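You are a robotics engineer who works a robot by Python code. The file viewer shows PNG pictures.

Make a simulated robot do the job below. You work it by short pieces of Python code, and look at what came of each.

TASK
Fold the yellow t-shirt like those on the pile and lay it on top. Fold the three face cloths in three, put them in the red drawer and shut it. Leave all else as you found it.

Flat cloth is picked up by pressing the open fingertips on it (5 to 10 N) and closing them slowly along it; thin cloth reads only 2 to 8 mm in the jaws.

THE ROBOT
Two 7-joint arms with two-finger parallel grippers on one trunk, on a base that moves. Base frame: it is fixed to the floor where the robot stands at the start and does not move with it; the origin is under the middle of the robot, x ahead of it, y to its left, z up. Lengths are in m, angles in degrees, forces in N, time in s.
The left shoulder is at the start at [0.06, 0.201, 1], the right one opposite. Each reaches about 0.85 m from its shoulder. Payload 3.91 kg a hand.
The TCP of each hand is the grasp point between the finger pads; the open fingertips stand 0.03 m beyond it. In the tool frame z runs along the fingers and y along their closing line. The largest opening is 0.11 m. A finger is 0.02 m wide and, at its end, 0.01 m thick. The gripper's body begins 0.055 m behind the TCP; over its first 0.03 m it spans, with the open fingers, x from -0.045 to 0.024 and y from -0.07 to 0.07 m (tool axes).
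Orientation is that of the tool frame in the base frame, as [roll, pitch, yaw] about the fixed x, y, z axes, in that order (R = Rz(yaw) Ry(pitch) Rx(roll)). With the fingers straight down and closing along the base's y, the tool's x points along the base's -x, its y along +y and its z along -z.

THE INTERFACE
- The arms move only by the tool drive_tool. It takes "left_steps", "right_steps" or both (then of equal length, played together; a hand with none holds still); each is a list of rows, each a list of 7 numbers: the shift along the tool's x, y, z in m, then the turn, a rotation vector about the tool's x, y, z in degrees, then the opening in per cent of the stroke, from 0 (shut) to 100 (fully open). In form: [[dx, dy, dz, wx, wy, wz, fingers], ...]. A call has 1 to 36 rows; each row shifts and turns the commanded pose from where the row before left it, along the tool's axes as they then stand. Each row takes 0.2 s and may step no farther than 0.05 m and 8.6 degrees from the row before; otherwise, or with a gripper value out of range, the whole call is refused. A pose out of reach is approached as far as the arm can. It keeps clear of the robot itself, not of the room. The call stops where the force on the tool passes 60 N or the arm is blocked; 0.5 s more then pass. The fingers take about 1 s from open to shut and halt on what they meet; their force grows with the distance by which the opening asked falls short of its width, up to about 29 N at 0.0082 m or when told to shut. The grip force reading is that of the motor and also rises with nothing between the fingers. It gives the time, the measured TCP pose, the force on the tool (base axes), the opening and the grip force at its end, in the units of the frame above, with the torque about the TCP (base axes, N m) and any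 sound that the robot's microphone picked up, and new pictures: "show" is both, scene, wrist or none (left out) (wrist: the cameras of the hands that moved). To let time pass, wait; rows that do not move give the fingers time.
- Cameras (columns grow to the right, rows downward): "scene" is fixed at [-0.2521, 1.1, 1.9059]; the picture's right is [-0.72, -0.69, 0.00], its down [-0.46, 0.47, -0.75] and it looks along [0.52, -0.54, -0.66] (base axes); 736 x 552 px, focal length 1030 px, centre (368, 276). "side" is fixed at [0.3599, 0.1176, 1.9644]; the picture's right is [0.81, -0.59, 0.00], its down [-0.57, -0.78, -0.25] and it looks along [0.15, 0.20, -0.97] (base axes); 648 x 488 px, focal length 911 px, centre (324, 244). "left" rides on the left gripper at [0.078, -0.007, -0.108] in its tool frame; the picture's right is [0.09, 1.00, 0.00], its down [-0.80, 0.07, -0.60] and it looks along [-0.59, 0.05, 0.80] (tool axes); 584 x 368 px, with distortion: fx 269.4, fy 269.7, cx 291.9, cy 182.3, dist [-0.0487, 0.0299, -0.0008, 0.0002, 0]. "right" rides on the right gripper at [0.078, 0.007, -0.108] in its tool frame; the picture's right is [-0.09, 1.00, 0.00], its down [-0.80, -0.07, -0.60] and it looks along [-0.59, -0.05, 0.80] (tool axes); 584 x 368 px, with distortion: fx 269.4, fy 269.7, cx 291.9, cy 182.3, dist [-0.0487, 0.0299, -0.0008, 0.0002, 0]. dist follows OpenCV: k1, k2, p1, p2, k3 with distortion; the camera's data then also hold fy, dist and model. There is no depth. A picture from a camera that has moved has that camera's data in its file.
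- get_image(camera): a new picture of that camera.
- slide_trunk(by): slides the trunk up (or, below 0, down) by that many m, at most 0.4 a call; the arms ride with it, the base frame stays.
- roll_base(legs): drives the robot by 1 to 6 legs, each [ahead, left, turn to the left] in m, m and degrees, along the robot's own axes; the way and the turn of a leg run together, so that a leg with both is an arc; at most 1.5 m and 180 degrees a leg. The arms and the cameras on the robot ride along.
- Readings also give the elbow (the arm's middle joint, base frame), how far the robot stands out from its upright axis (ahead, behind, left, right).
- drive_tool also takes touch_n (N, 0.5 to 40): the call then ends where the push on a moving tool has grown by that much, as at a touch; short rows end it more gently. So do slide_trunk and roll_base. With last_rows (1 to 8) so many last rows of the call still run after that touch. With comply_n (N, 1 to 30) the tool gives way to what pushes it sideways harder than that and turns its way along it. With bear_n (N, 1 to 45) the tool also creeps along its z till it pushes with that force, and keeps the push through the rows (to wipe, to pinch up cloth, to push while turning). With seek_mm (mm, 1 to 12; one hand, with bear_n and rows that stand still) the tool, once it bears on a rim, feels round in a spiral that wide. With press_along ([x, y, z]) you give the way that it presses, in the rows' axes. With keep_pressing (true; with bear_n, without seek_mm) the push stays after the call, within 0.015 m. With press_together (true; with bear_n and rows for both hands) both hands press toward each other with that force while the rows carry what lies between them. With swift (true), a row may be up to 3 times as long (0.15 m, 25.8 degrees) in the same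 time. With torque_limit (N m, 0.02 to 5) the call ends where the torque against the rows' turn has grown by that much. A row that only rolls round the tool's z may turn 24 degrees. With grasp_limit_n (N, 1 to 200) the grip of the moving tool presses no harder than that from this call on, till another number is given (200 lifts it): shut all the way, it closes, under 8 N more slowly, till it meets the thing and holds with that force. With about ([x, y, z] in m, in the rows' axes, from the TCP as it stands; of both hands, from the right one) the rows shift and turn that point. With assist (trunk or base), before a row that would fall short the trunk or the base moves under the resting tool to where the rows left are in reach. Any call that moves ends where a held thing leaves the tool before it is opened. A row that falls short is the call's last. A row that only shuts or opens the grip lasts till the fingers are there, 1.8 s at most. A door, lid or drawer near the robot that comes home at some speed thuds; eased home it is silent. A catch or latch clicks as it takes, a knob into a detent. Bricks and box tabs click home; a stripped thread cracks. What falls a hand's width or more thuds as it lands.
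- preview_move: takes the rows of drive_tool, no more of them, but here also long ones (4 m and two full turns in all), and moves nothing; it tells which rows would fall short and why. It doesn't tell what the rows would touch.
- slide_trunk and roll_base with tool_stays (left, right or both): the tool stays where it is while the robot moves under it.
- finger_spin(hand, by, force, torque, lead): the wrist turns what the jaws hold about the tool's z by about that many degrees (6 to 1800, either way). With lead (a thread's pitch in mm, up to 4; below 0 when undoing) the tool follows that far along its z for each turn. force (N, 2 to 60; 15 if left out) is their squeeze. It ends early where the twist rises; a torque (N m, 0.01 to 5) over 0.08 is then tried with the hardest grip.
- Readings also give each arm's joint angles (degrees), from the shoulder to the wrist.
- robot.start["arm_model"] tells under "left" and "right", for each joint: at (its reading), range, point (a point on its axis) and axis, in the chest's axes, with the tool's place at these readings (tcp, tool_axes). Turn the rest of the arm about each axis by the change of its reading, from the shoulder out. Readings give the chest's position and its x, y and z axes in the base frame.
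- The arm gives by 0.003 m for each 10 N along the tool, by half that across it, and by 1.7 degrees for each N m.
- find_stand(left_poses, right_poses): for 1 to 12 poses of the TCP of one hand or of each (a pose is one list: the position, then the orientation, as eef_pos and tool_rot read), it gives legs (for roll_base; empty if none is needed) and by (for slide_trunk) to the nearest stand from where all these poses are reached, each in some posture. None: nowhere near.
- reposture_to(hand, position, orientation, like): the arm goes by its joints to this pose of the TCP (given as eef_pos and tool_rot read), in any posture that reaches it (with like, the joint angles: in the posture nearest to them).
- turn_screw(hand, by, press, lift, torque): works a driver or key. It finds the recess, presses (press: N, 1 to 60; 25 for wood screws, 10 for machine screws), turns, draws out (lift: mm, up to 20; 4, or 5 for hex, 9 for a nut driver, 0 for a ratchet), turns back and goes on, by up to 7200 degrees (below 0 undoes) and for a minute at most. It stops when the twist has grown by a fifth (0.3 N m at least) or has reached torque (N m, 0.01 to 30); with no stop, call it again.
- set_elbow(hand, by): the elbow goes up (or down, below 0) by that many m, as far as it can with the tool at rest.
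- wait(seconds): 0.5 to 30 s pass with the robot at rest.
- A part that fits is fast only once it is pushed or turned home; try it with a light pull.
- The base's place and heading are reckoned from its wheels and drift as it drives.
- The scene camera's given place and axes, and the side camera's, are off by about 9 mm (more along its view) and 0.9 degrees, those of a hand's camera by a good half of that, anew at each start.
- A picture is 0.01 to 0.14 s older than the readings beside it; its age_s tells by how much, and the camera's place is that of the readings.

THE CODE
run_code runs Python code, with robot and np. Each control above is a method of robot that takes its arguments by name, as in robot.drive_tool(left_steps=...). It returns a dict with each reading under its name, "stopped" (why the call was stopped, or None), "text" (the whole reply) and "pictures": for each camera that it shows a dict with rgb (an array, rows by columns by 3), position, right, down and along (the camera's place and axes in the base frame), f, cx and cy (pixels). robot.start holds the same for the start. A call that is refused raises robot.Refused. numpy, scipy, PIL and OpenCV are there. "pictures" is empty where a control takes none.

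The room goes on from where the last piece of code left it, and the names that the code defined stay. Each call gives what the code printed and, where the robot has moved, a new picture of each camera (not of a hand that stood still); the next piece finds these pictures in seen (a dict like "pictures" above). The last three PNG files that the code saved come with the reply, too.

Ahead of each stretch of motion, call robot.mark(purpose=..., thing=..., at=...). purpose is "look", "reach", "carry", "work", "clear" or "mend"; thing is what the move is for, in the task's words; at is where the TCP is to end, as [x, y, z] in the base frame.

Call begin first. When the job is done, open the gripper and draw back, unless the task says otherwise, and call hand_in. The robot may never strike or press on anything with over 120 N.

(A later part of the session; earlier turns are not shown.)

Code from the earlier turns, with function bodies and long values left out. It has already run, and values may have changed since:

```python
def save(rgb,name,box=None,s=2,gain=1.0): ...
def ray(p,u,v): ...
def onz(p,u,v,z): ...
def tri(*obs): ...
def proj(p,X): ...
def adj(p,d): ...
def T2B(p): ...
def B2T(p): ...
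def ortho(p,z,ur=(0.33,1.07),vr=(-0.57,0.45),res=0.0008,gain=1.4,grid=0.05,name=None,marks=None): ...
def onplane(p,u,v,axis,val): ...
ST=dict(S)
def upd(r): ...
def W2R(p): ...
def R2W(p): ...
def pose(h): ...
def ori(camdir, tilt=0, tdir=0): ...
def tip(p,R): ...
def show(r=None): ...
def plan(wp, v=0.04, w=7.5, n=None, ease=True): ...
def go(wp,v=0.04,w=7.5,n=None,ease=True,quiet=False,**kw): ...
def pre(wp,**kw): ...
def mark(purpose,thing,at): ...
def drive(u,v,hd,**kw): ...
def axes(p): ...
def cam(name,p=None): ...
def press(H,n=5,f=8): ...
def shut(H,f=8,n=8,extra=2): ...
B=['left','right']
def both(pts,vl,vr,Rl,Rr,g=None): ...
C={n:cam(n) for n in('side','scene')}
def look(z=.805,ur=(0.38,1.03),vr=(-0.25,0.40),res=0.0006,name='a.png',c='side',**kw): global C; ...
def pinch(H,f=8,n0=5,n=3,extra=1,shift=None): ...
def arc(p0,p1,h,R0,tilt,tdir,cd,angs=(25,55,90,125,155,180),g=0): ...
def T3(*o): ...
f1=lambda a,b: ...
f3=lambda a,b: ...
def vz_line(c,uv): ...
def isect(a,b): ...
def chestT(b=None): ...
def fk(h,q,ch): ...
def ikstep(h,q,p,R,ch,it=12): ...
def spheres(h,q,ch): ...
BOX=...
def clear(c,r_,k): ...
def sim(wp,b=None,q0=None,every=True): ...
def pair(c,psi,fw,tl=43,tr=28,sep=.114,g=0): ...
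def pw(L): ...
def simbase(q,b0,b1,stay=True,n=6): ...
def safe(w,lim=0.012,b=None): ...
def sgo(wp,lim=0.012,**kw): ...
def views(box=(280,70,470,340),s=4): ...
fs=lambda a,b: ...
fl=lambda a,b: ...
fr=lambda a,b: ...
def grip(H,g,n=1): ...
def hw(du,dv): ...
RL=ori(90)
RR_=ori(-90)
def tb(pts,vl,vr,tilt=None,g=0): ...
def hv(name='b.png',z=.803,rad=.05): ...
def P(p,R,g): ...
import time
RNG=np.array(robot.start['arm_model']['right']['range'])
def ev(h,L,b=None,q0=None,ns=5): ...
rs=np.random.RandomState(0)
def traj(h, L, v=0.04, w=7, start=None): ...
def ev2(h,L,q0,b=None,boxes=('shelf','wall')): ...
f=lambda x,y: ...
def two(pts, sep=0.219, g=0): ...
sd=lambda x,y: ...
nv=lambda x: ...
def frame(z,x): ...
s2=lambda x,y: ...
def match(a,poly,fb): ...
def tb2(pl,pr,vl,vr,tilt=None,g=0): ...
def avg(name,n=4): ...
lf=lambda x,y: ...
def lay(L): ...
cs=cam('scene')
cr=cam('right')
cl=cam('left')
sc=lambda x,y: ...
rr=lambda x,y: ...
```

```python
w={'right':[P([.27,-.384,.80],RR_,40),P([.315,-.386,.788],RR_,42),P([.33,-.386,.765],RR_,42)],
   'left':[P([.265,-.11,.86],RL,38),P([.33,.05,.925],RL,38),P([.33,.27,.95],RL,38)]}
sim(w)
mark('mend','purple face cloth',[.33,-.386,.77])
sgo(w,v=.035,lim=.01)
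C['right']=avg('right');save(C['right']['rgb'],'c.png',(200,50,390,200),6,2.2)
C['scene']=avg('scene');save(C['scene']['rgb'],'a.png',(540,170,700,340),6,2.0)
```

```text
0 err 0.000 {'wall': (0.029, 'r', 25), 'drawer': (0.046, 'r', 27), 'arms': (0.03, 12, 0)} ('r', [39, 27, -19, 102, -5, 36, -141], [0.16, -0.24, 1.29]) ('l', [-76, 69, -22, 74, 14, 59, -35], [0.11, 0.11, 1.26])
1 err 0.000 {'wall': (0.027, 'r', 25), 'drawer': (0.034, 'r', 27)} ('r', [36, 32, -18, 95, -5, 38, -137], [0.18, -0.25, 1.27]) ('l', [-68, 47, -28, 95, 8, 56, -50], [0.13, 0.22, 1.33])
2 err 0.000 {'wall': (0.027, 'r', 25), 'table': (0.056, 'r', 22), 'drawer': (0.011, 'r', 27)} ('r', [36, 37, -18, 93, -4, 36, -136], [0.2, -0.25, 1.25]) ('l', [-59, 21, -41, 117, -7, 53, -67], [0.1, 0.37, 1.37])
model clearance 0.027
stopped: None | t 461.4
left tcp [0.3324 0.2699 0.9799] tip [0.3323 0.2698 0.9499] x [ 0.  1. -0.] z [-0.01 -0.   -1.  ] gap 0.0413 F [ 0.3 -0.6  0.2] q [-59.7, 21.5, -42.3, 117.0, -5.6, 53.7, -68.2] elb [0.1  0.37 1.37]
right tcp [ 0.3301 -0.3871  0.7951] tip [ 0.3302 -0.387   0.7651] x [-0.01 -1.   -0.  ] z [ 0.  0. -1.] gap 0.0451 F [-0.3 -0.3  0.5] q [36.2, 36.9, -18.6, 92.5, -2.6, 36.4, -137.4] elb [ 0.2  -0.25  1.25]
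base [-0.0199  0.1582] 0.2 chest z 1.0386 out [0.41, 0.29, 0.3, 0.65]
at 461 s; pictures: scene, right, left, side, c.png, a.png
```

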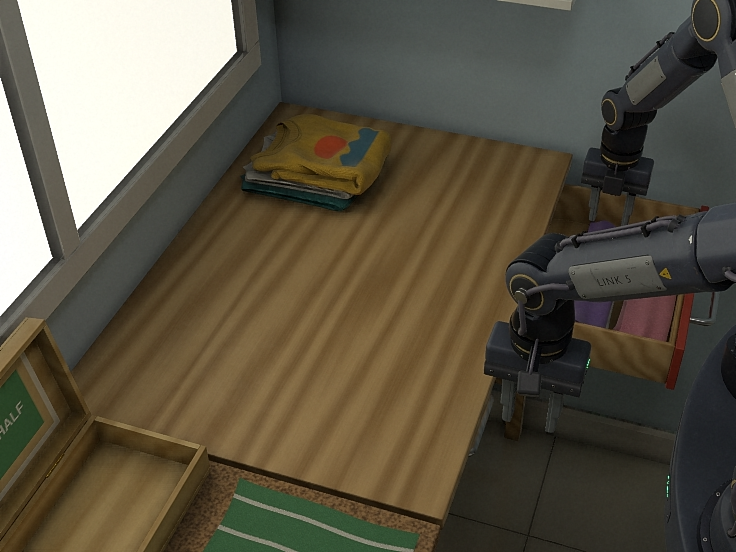

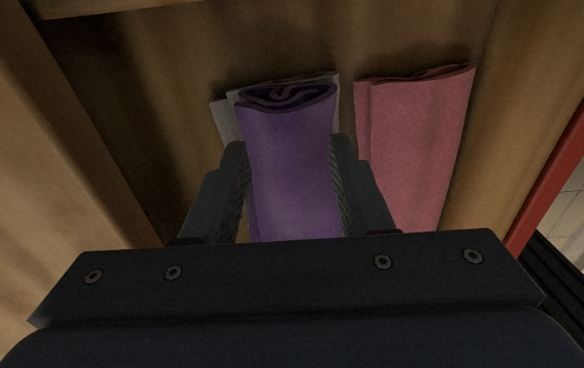

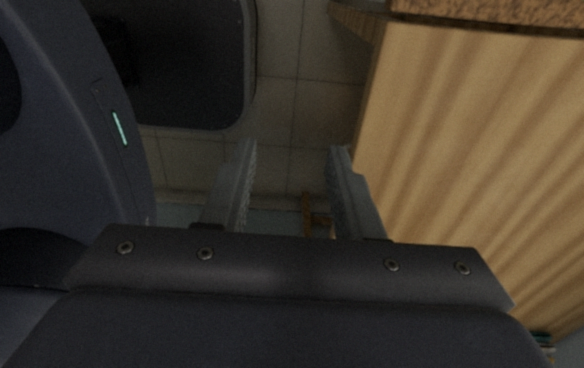

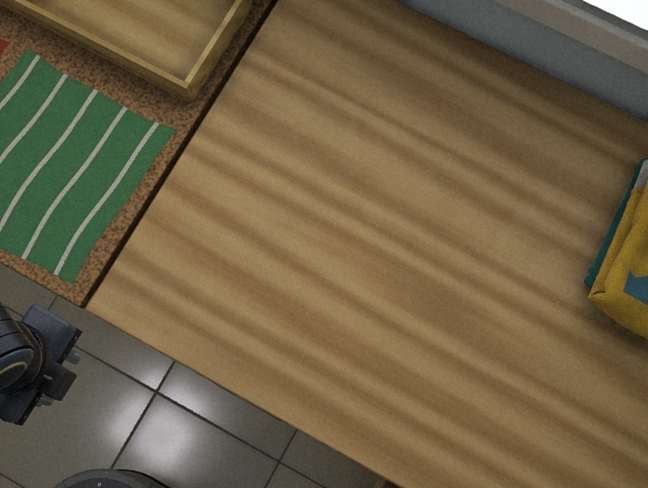

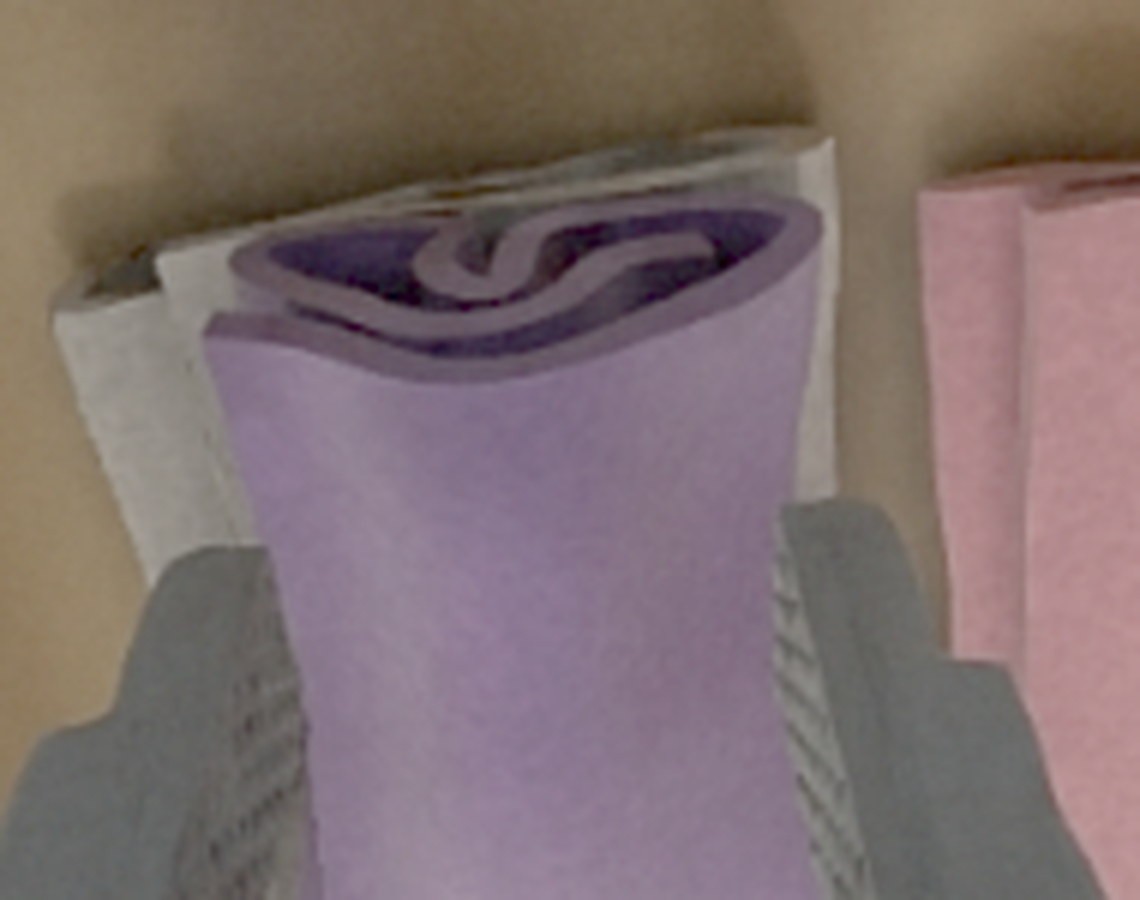

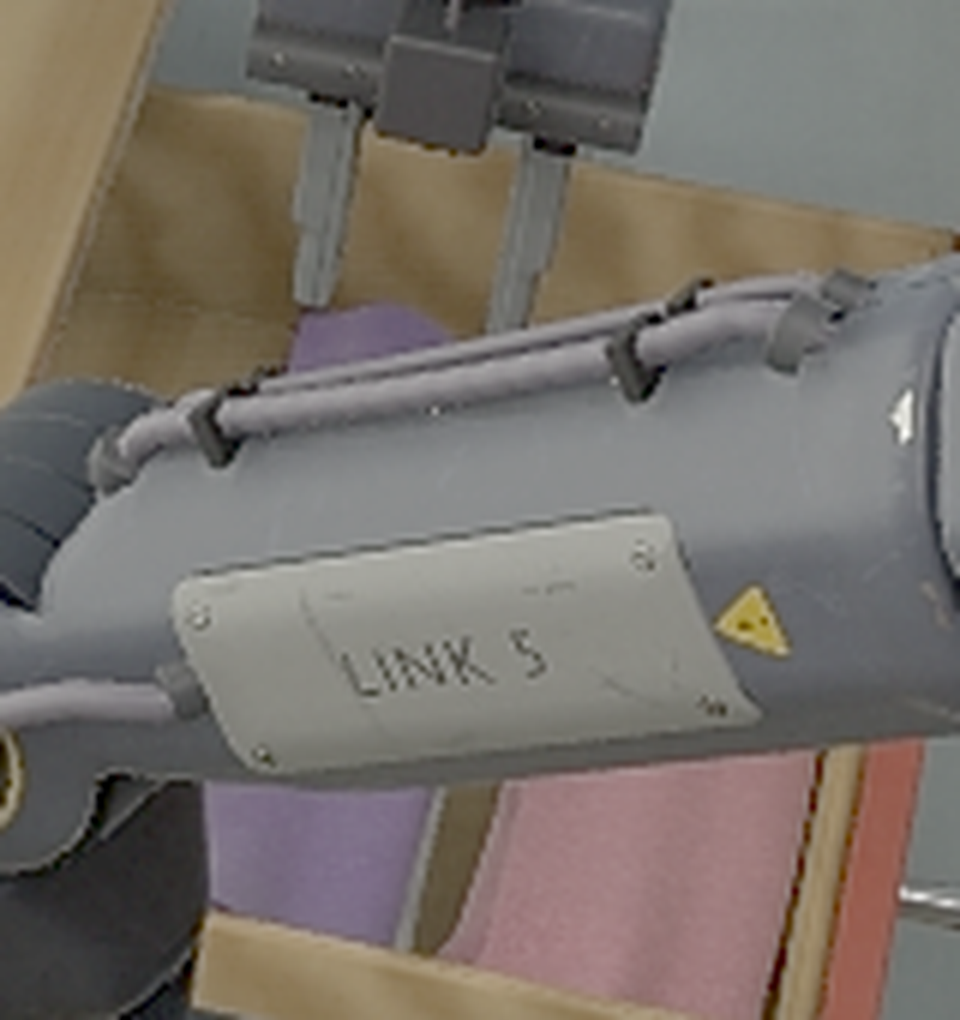

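```python
cr=C['right']
for nm,q in dict(top=(460,382),topedge=(207,335),nearfold=(822,225),nearsh=(740,295),farfold=(232,265),ridge=(470,297),ridgeL=(415,265),base=(650,197),basefar=(350,215),inner=(470,335),inneredge=(708,250),white=(640,185)).items():
    print(nm,onplane(cr,200+q[0]/6,50+q[1]/6,1,-.405).round(4))
```

```text
top [ 0.3353 -0.405   0.7562]
topedge [ 0.3631 -0.405   0.7369]
nearfold [ 0.2965 -0.405   0.7199]
nearsh [ 0.3075 -0.405   0.7397]
farfold [ 0.3643 -0.405   0.7143]
ridge [ 0.3354 -0.405   0.733 ]
ridgeL [ 0.3422 -0.405   0.7207]
base [ 0.315  -0.405   0.7036]
basefar [ 0.3519 -0.405   0.6991]
inner [ 0.3349 -0.405   0.7442]
inneredge [ 0.3096 -0.405   0.7249]
white [ 0.3159 -0.405   0.6982]
at 461 s; pictures: none, as the robot has not moved
```

```python
go({'right':[P([.334,-.387,.735],RR_,41)]},v=.012,quiet=True)
go({'right':[P([.334,-.387,.738],RR_,0)]},n=4,ease=False,quiet=True)
grip(['right'],0)
C['right']=avg('right',2);save(C['right']['rgb'],'c.png',(200,50,390,200),6,2.2)
```

```text
gaps 0.0413 0.0112 grip 0.1 25.8 None
at 465 s; pictures: scene, right, side, c.png
```

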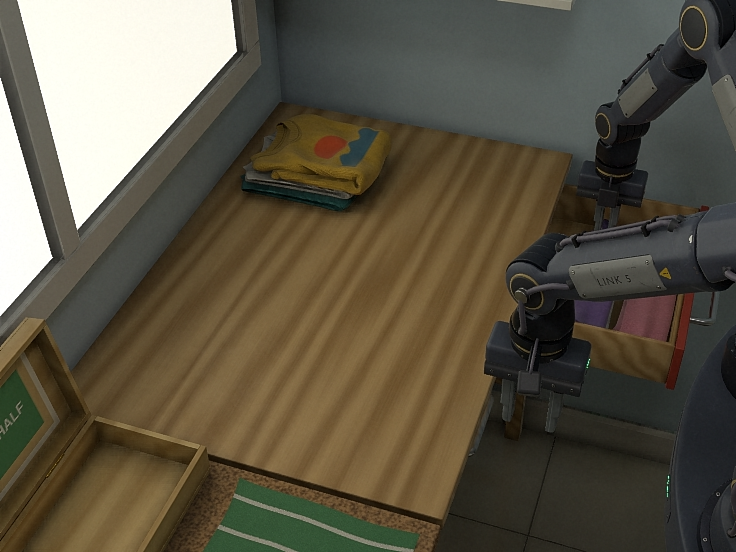

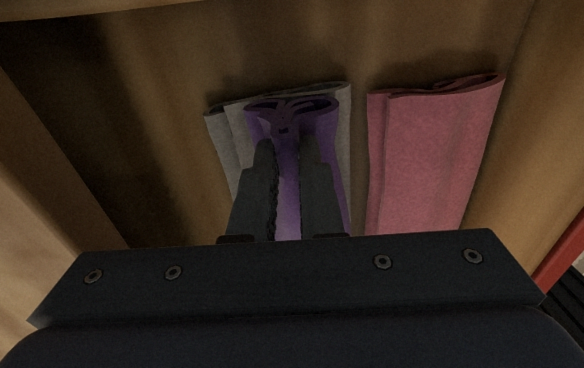

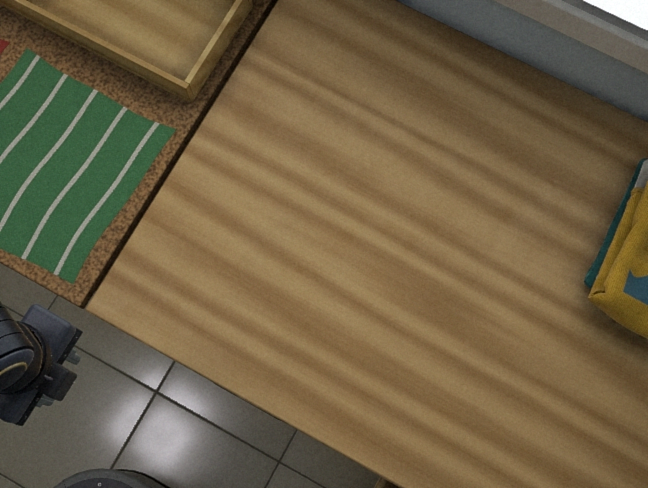

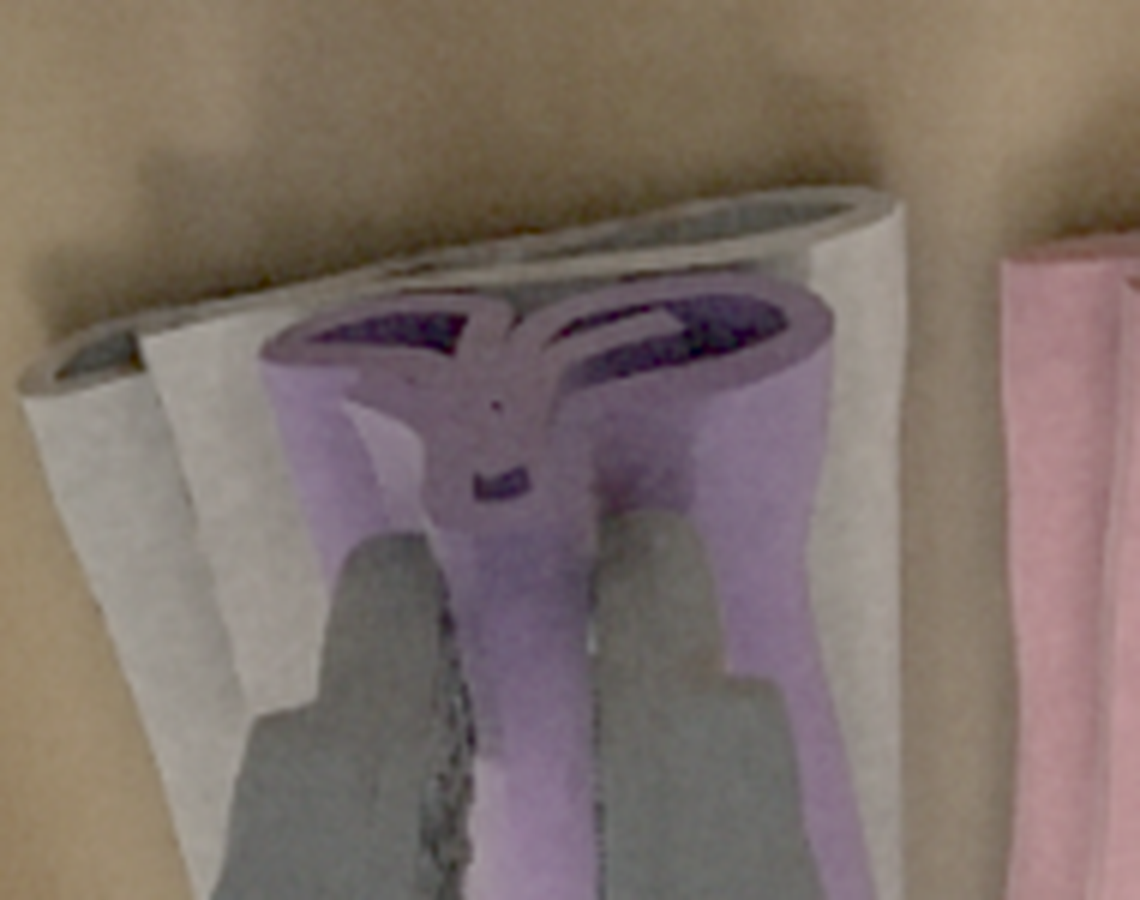

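```python
go({'right':[P([.334,-.384,.772],RR_,0)]},v=.012)
C['right']=avg('right',2);save(C['right']['rgb'],'c.png',(200,50,390,200),6,2.2)
```

```text
stopped: None | t 466.7
left tcp [0.3324 0.2695 0.98  ] tip [0.3322 0.2694 0.95  ] x [ 0.  1. -0.] z [-0.01 -0.   -1.  ] gap 0.0413 F [ 0.4 -0.5  0. ] q [-59.7, 21.5, -42.3, 116.9, -5.6, 53.7, -68.1] elb [0.1  0.37 1.37]
right tcp [ 0.3337 -0.3842  0.8023] tip [ 0.3336 -0.3844  0.7723] x [-0.   -1.    0.01] z [-0.   -0.01 -1.  ] gap 0.0112 F [-0.1 -0.5  0. ] q [35.0, 36.1, -18.7, 92.7, -4.1, 37.2, -135.7] elb [ 0.2  -0.25  1.26]
base [-0.0199  0.1582] 0.2 chest z 1.0386 out [0.41, 0.29, 0.3, 0.64]
at 467 s; pictures: scene, right, side, c.png
```

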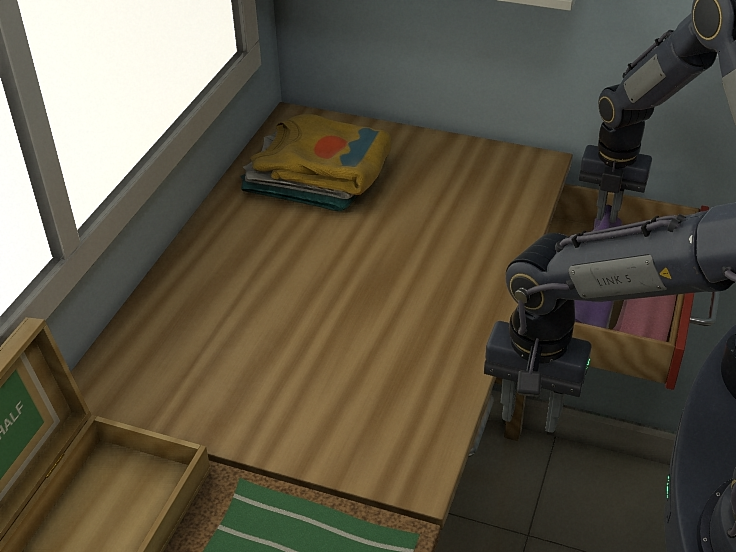

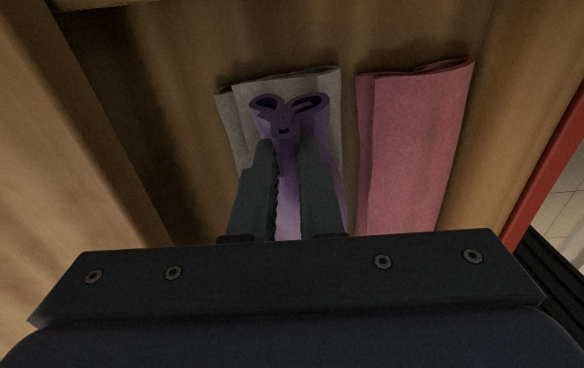

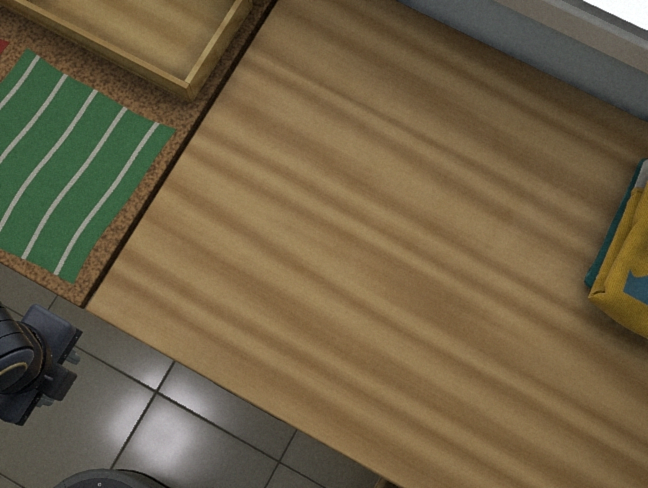

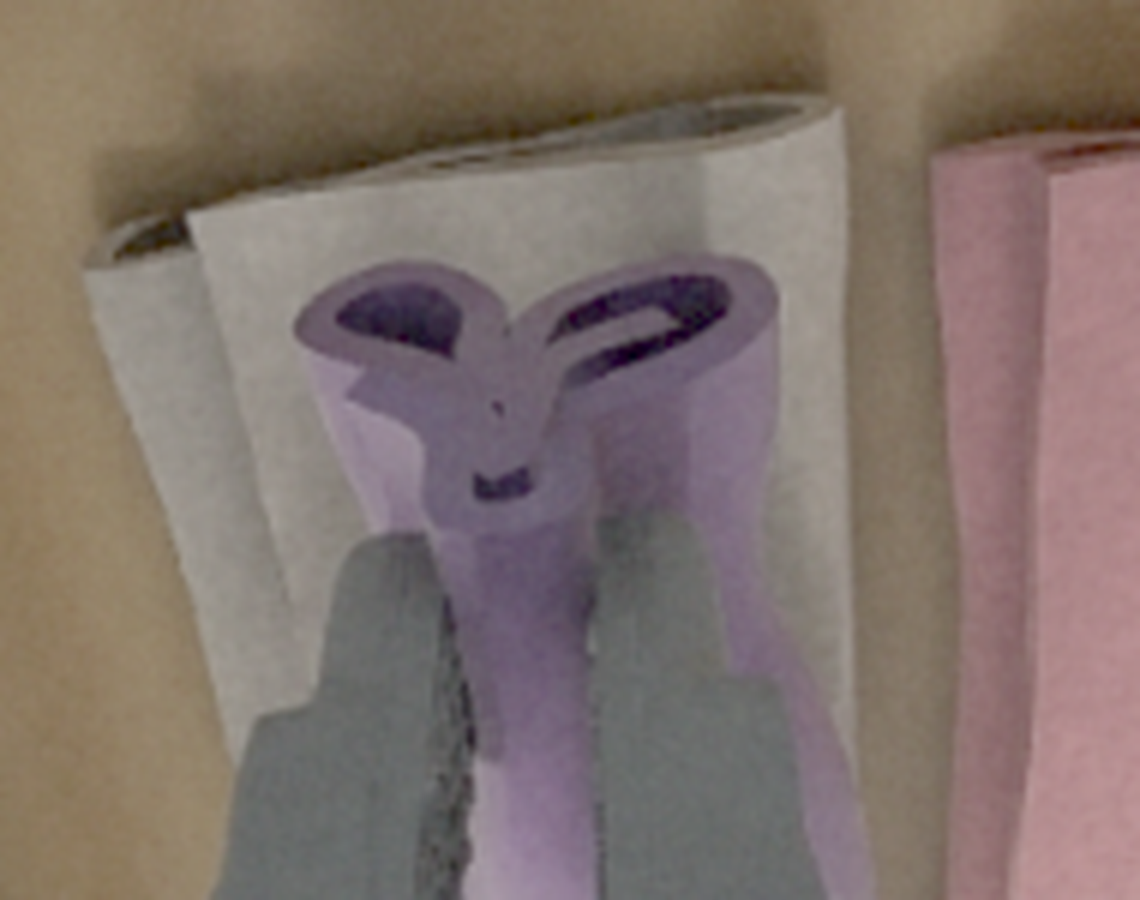

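```python
go({'right':[P([.334,-.383,.780],RR_,15)]},n=2,ease=False,quiet=True);grip(['right'],15)
C['right']=avg('right',2);save(C['right']['rgb'],'c.png',(200,50,390,200),6,2.2)
```

```text
gaps 0.0413 0.0162 grip 0.0 0.0 None
at 468 s; pictures: scene, right, side, c.png
```

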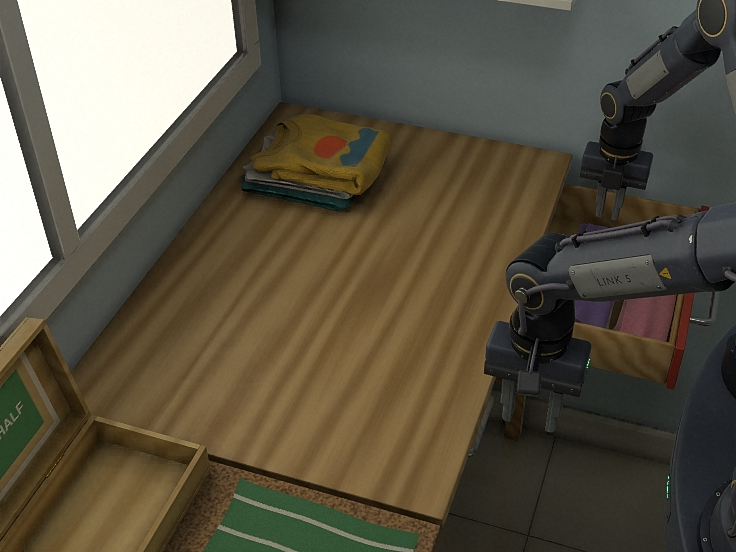

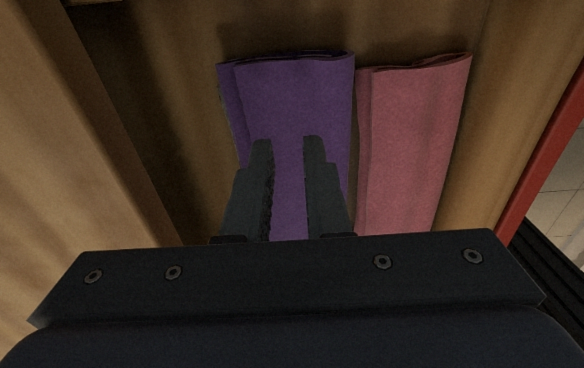

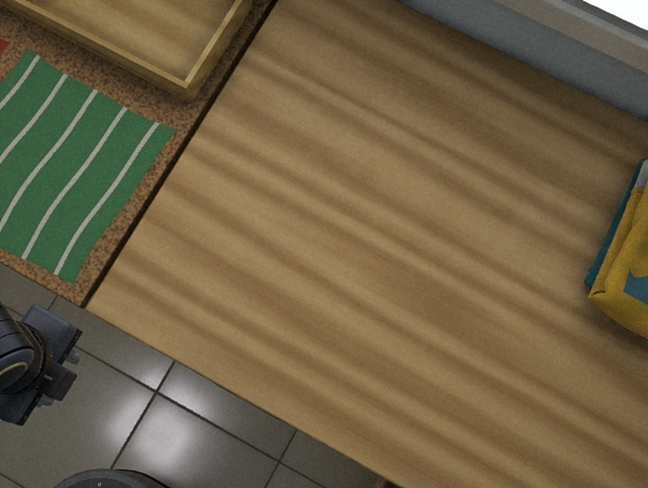

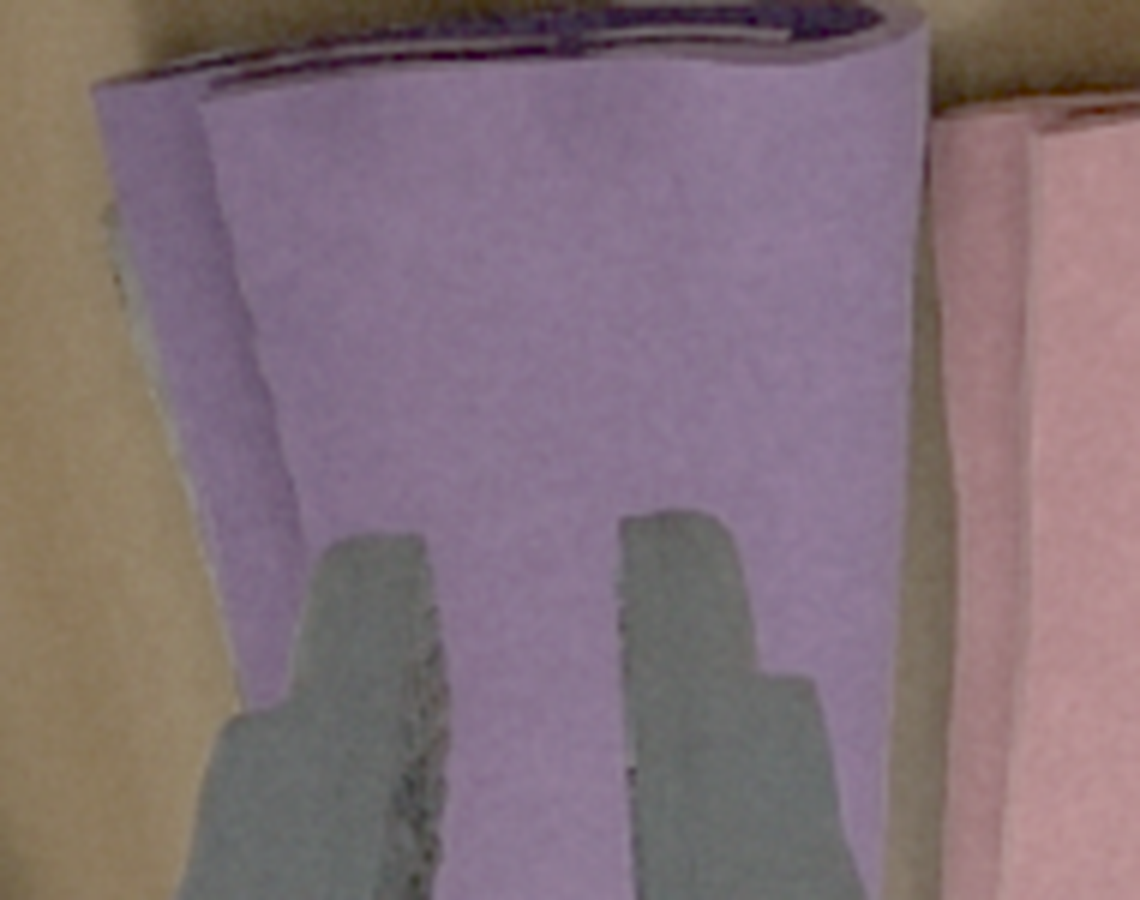

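```python
BOX['drawer']=([.155,-.48,.685],[.43,-.10,.77]);BOX['bar']=([.118,-.35,.715],[.155,-.228,.729])
def ev3(L,q0):
    ch=chestT();q=np.array(q0,float);T=traj('right',L[:-2],start=fk('right',q,ch)[:2]);n0=len(T)
    T+=traj('right',L[-2:],start=T[-1]);trav=0;mc=9;md=9;mm=999;err=0;mx=0;Q=[]
    for i,(p,R) in enumerate(T):
        q2,e=ikstep('right',q.copy(),p,R,ch);err=max(err,e);d=np.linalg.norm(q2-q);trav+=d;mx=max(mx,d);q=q2
        c,r_=spheres('right',q,ch);mc=min(mc,clear(c,r_,'shelf')[0],clear(c,r_,'wall')[0]);mm=min(mm,(q-RNG[:,0]).min(),(RNG[:,1]-q).min())
        if i<n0:
            c2=np.r_[c,[p+R.apply([0,s*.02,.022]) for s in(-1,1)]];r2=np.r_[r_,.012,.012]
            if i>1: md=min(md,clear(c2,r2,'drawer')[0],clear(c2,r2,'bar')[0],clear(c2,r2,'table')[0])
        if i in(n0-1,len(T)-1):Q.append(q.round(0))
    return trav,mc,mm,err,mx,md,Q
qn=ST['right_joint angles'];res=[];t0=time.time()
while time.time()-t0<55:
    fam=rs.randint(2);tl=rs.uniform(55,75);RHx=ori(-90 if fam==0 else 90,tl,0);z_=RHx.apply([0,0,1]);bar=np.array([.1255,-.29,.722])
    if fam==0: Ra=ori(-90+rs.uniform(-25,25),rs.uniform(5,60),rs.uniform(-70,40));Rb=ori(-90+rs.uniform(-10,10),rs.uniform(45,75),rs.uniform(-35,25))
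    else:
        s_=rs.choice([-1,1]);Ra=ori(-90+s_*rs.uniform(30,80),rs.uniform(5,40),rs.uniform(-60,60));Rb=ori(-90+s_*rs.uniform(120,170),rs.uniform(30,65),rs.uniform(-30,30))
    L=[P([.325,-.375,.81],RR_,25),P([rs.uniform(.2,.31),rs.uniform(-.37,-.26),rs.uniform(.82,.87)],Ra,28),P([rs.uniform(.07,.14),rs.uniform(-.34,-.25),rs.uniform(.80,.86)],Rb,28),P(bar-.045*z_,RHx,28),P(bar+.014*z_,RHx,28),P(bar+.014*z_+[.3,0,0],RHx,0)]
    r=ev3(L,qn);res.append((r[0]+3000*max(0,.035-r[1])+10*max(0,10-r[2])+1e4*r[3]+3*r[4]+5000*max(0,.012-r[5]),r,L,fam,tl))
res.sort(key=lambda x:x[0]);print(len(res))
for s,r,L,fam,tl in res[:4]+[x for x in res if x[3]==1][:2]:
    rob=[ev3(L,qn+rs.normal(0,3,7)*np.array([1,0,1,0,1,0,1]))[6][0] for _ in range(3)]
    print(round(s),'fam',fam,'tl',round(tl),np.round(r[:6],3),r[6],'spread',np.ptp(rob,axis=0))
    for (p,R,g) in L[1:3]:print('   ',(p+.03*R.apply([0,0,1])).round(3),R.apply([0,0,1]).round(2),R.apply([1,0,0]).round(2))
```

```text
1021
260 fam 1 tl 73 [238.462   0.037  20.663   0.      6.547   0.034] [array([ 104.,   63.,  -20.,  108.,   74.,   94., -106.]), array([  67.,   63.,    7.,  106.,  119.,   63., -105.])] spread [2. 1. 2. 0. 1. 2. 1.]
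    [ 0.244 -0.34   0.822] [ 0.31  0.25 -0.92] [-0.87 -0.32 -0.37]
    [ 0.1   -0.319  0.831] [ 0.61  0.25 -0.75] [-0.61  0.76 -0.24]
260 fam 1 tl 63 [239.208   0.037  28.096   0.      6.371   0.034] [array([  98.,   55.,  -25.,  116.,   77.,   87., -105.]), array([  60.,   57.,    2.,  109.,  126.,   54., -101.])] spread [1. 0. 0. 0. 0. 1. 0.]
    [ 0.29  -0.333  0.844] [ 0.14  0.12 -0.98] [-0.61 -0.77 -0.18]
    [ 0.104 -0.325  0.822] [ 0.47  0.25 -0.84] [-0.79  0.55 -0.28]
261 fam 1 tl 59 [241.088   0.037  26.454   0.      6.2     0.033] [array([  93.,   53.,  -30.,  118.,   80.,   86., -105.]), array([ 54.,  55.,  -3., 110., 128.,  53., -98.])] spread [3. 1. 4. 0. 2. 3. 0.]
    [ 0.282 -0.305  0.855] [ 0.13  0.18 -0.98] [-0.54 -0.81 -0.22]
    [ 0.128 -0.27   0.82 ] [ 0.84  0.34 -0.42] [-0.48  0.83 -0.29]
263 fam 1 tl 59 [241.999   0.037  29.023   0.      6.383   0.034] [array([  96.,   53.,  -26.,  118.,   79.,   84., -105.]), array([  57.,   55.,    1.,  110.,  127.,   51., -100.])] spread [2. 0. 2. 0. 0. 1. 0.]
    [ 0.268 -0.319  0.861] [ 0.36  0.2  -0.91] [-0.87 -0.28 -0.4 ]
    [ 0.127 -0.318  0.805] [ 0.67  0.11 -0.73] [-0.5   0.79 -0.34]
260 fam 1 tl 73 [238.462   0.037  20.663   0.      6.547   0.034] [array([ 104.,   63.,  -20.,  108.,   74.,   94., -106.]), array([  67.,   63.,    7.,  106.,  119.,   63., -105.])] spread [2. 0. 2. 0. 1. 2. 0.]
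    [ 0.244 -0.34   0.822] [ 0.31  0.25 -0.92] [-0.87 -0.32 -0.37]
    [ 0.1   -0.319  0.831] [ 0.61  0.25 -0.75] [-0.61  0.76 -0.24]
260 fam 1 tl 63 [239.208   0.037  28.096   0.      6.371   0.034] [array([  98.,   55.,  -25.,  116.,   77.,   87., -105.]), array([  60.,   57.,    2.,  109.,  126.,   54., -101.])] spread [2. 1. 2. 0. 1. 1. 0.]
    [ 0.29  -0.333  0.844] [ 0.14  0.12 -0.98] [-0.61 -0.77 -0.18]
    [ 0.104 -0.325  0.822] [ 0.47  0.25 -0.84] [-0.79  0.55 -0.28]
at 468 s; pictures: none, as the robot has not moved
```

```python
import inspect
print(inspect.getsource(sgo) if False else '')
L=res[1][2]
for w in L: print(w)
print(pose('right'))
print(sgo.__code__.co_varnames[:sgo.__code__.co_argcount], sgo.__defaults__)
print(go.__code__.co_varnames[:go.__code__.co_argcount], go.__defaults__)
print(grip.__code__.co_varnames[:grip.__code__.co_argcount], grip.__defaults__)
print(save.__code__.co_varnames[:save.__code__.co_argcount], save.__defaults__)
```

```text
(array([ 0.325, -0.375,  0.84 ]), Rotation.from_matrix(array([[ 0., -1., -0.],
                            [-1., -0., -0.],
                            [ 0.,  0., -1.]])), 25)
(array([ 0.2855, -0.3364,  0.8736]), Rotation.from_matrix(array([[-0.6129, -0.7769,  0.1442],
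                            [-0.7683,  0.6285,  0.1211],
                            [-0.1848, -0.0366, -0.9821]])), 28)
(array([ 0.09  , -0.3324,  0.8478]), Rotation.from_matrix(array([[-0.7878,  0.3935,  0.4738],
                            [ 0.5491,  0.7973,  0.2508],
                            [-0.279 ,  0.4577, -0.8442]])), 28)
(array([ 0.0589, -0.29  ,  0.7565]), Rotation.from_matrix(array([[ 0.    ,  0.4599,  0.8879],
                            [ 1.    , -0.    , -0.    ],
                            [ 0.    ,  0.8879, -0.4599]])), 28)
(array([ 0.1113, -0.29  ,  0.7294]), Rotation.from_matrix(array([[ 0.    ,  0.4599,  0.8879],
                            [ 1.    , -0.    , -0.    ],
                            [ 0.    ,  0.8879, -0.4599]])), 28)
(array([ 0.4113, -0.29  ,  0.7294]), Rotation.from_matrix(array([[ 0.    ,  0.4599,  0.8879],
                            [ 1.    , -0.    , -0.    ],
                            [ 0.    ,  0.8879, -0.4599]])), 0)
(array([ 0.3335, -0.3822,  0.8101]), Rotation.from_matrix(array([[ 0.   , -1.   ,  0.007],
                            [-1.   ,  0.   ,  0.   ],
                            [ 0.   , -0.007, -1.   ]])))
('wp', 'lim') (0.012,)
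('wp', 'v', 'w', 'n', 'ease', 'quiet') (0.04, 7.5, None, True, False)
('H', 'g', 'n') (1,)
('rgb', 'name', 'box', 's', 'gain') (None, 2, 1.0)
at 468 s; pictures: none, as the robot has not moved
```

```python
mark('reach','red drawer',L[4][0])
r=sgo({'right':L[:4]},v=.035,w=7)
print(pose('right'))
c=cam('right'); save(c['rgb'],'r.png',None,2)
```

```text
model clearance 0.031
stopped: None | t 474.4
left tcp [0.3319 0.2694 0.9802] tip [0.3317 0.2693 0.9502] x [ 0.  1. -0.] z [-0.01 -0.   -1.  ] gap 0.0413 F [ 0.6 -0.5  0.2] q [-59.6, 21.6, -42.2, 116.9, -5.5, 53.7, -68.2] elb [0.1  0.37 1.37]
right tcp [ 0.0587 -0.2907  0.7578] tip [ 0.0853 -0.2906  0.7439] x [-0.  1.  0.] z [ 0.89  0.   -0.46] gap 0.0312 F [-0.2 -0.4  0.2] q [98.2, 54.6, -24.8, 115.4, 77.1, 86.6, -104.3] elb [-0.   -0.37  1.13]
base [-0.0199  0.1582] 0.2 chest z 1.039 out [0.41, 0.29, 0.3, 0.59]
(array([ 0.0587, -0.2907,  0.7578]), Rotation.from_matrix(array([[-0.0017,  0.4618,  0.887 ],
                            [ 1.    , -0.0023,  0.0032],
                            [ 0.0035,  0.887 , -0.4617]])))
at 474 s; pictures: scene, right, side, r.png
```

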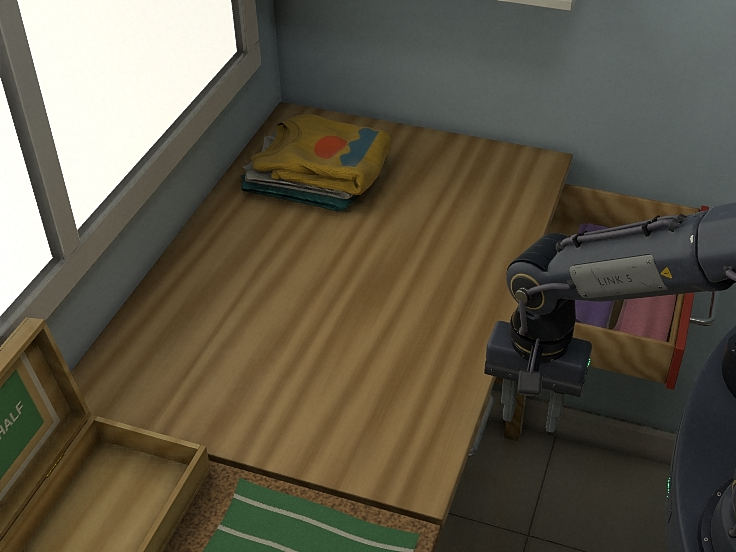

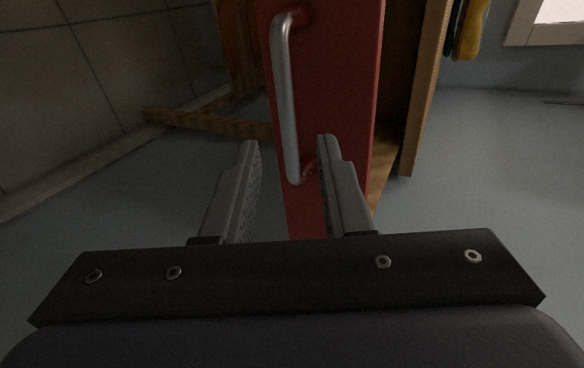

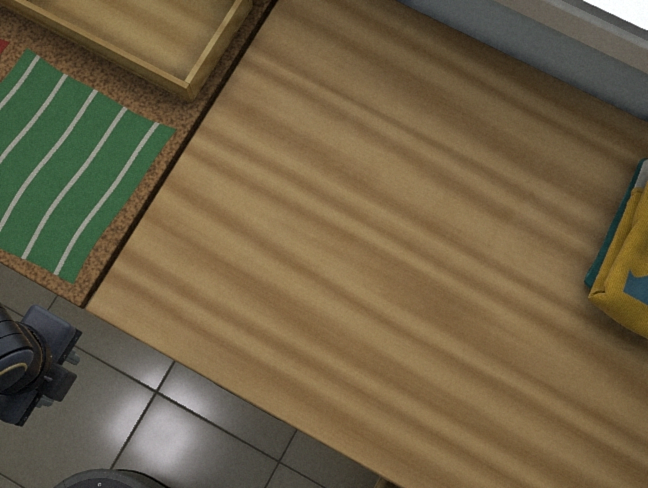

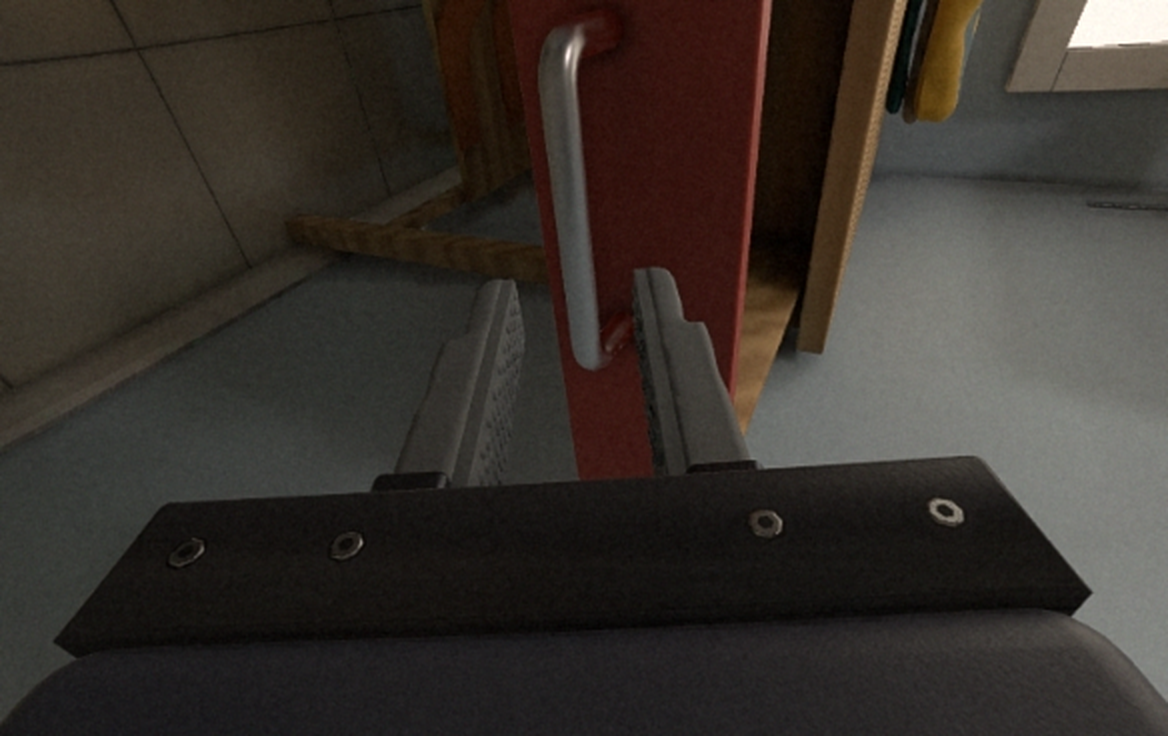

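```python
r=sgo({'right':[L[4]]},v=.018,w=5)
r=grip(['right'],0)
print(pose('right'))
```

```text
model clearance >0.07
stopped: None | t 475.9
left tcp [0.332  0.2694 0.9801] tip [0.3319 0.2694 0.9501] x [ 0.  1. -0.] z [-0.01 -0.   -1.  ] gap 0.0413 F [ 0.4 -0.5  0. ] q [-59.6, 21.7, -42.2, 116.9, -5.5, 53.6, -68.2] elb [0.1  0.37 1.37]
right tcp [ 0.1121 -0.2898  0.7294] tip [ 0.1387 -0.2897  0.7155] x [-0.  1.  0.] z [ 0.89  0.   -0.46] gap 0.0312 F [-0.4 -0.4  0.3] q [92.2, 58.1, -20.3, 116.4, 86.0, 81.8, -106.0] elb [ 0.03 -0.37  1.11]
base [-0.0199  0.1582] 0.2 chest z 1.0392 out [0.41, 0.29, 0.3, 0.6]
gaps 0.0413 0.0118 grip 0.0 29.2 None
(array([ 0.1111, -0.29  ,  0.7296]), Rotation.from_matrix(array([[-0.0035,  0.4633,  0.8862],
                            [ 1.    , -0.0015,  0.0047],
                            [ 0.0035,  0.8862, -0.4633]])))
at 477 s; pictures: scene, right, side
```

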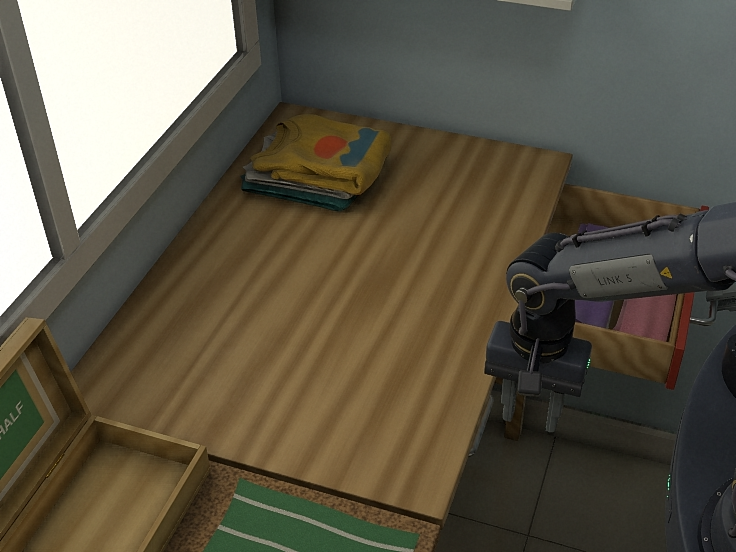

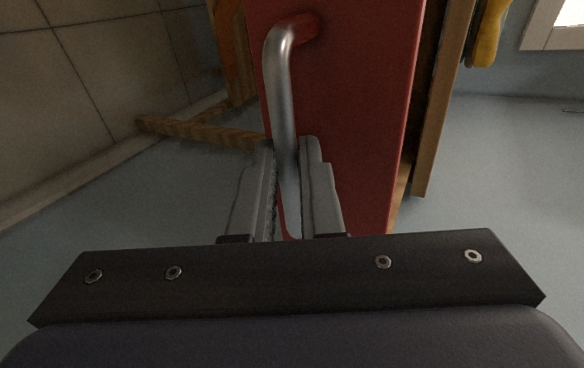

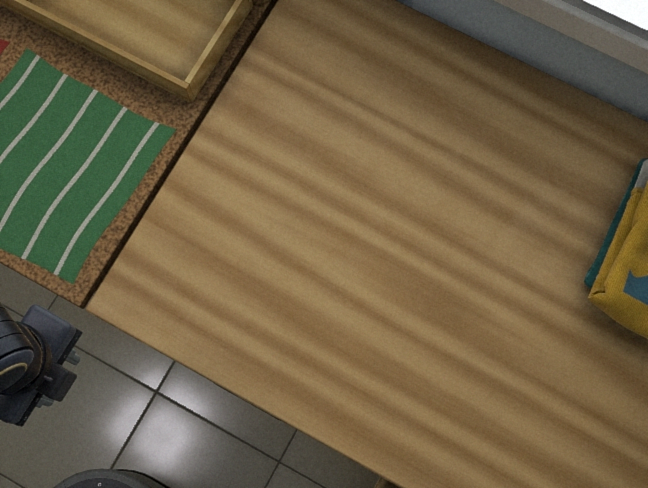

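```python
p,R=pose('right')
mark('work','red drawer',p+np.array([.301,.003,0]))
r=sgo({'right':[(p+np.array([.272,.0027,0]),R,0)]},v=.014,w=5,comply_n=8)
print(r['text'][:900])
print(pose('right'))
```

```text
model clearance >0.07
stopped: None | t 481.3
left tcp [0.3319 0.2698 0.98  ] tip [0.3317 0.2698 0.95  ] x [ 0.  1. -0.] z [-0.01 -0.   -1.  ] gap 0.0413 F [ 0.4 -0.3  0.2] q [-59.6, 21.6, -42.2, 117.0, -5.5, 53.6, -68.2] elb [0.1  0.37 1.37]
right tcp [ 0.3785 -0.2869  0.7296] tip [ 0.405  -0.2869  0.7156] x [0. 1. 0.] z [ 0.88  0.   -0.47] gap 0.0118 F [-9.8  3.1  0.2] q [61.9, 56.0, -0.4, 113.0, 123.2, 57.8, -102.0] elb [ 0.17 -0.34  1.13]
base [-0.0199  0.1582] 0.2 chest z 1.0392 out [0.43, 0.29, 0.3, 0.57]
t: 481.3
left_eef_pos: [0.1881, 0.3839, 0.98]
left_tool_rot: [-179.7, 0.1, 114.3]
left_ft_force: [0.5, -0.1, 0.2]
left_wrist_torque: [0.01, 0.07, 0.0]
left_finger_gap: 0.0413
left_gripper_force: 0.0
left_joint angles: [-59.6, 21.6, -42.2, 117.0, -5.5, 53.6, -68.2]
left_elbow: [-0.062, 0.375, 1.371]
right_eef_pos: [0.4614, -0.1034, 0.7296]
right_tool_rot: [117.9, 0.0, 114.5]
right_ft_force: [-10.2, -1.2, 0.2]
right_wrist_torque: [-0.09, 0.13, -0.06]
right_finger_gap: 0.0118
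right_gripper_force: 29.2
right_joint angles: [61.9, 56.0, -0.4, 113.0, 123.2, 57.8, -102.0]
right_elbow: [0.295, -0.239, 1.132]
right joints allow a turn about the tool's z of: [360.0, -120.0]
trunk travel left (down, up): [-0.483, 0.107]
robot x, y, heading: [-0.0857, 0.1365, 24.7]
stands out: [0.43, 0.29, 0.3, 0.57]
chest position: [-0.0866, 0.1339, 1.0392]
chest axes: [[0.9092, 0.4164, -0.0006], [-0.4164, 0.9092, 0
(array([ 0.3785, -0.2869,  0.7296]), Rotation.from_matrix(array([[ 0.    ,  0.4679,  0.8838],
                            [ 1.    ,  0.    ,  0.    ],
                            [ 0.    ,  0.8838, -0.4679]])))
at 481 s; pictures: scene, right, side
```

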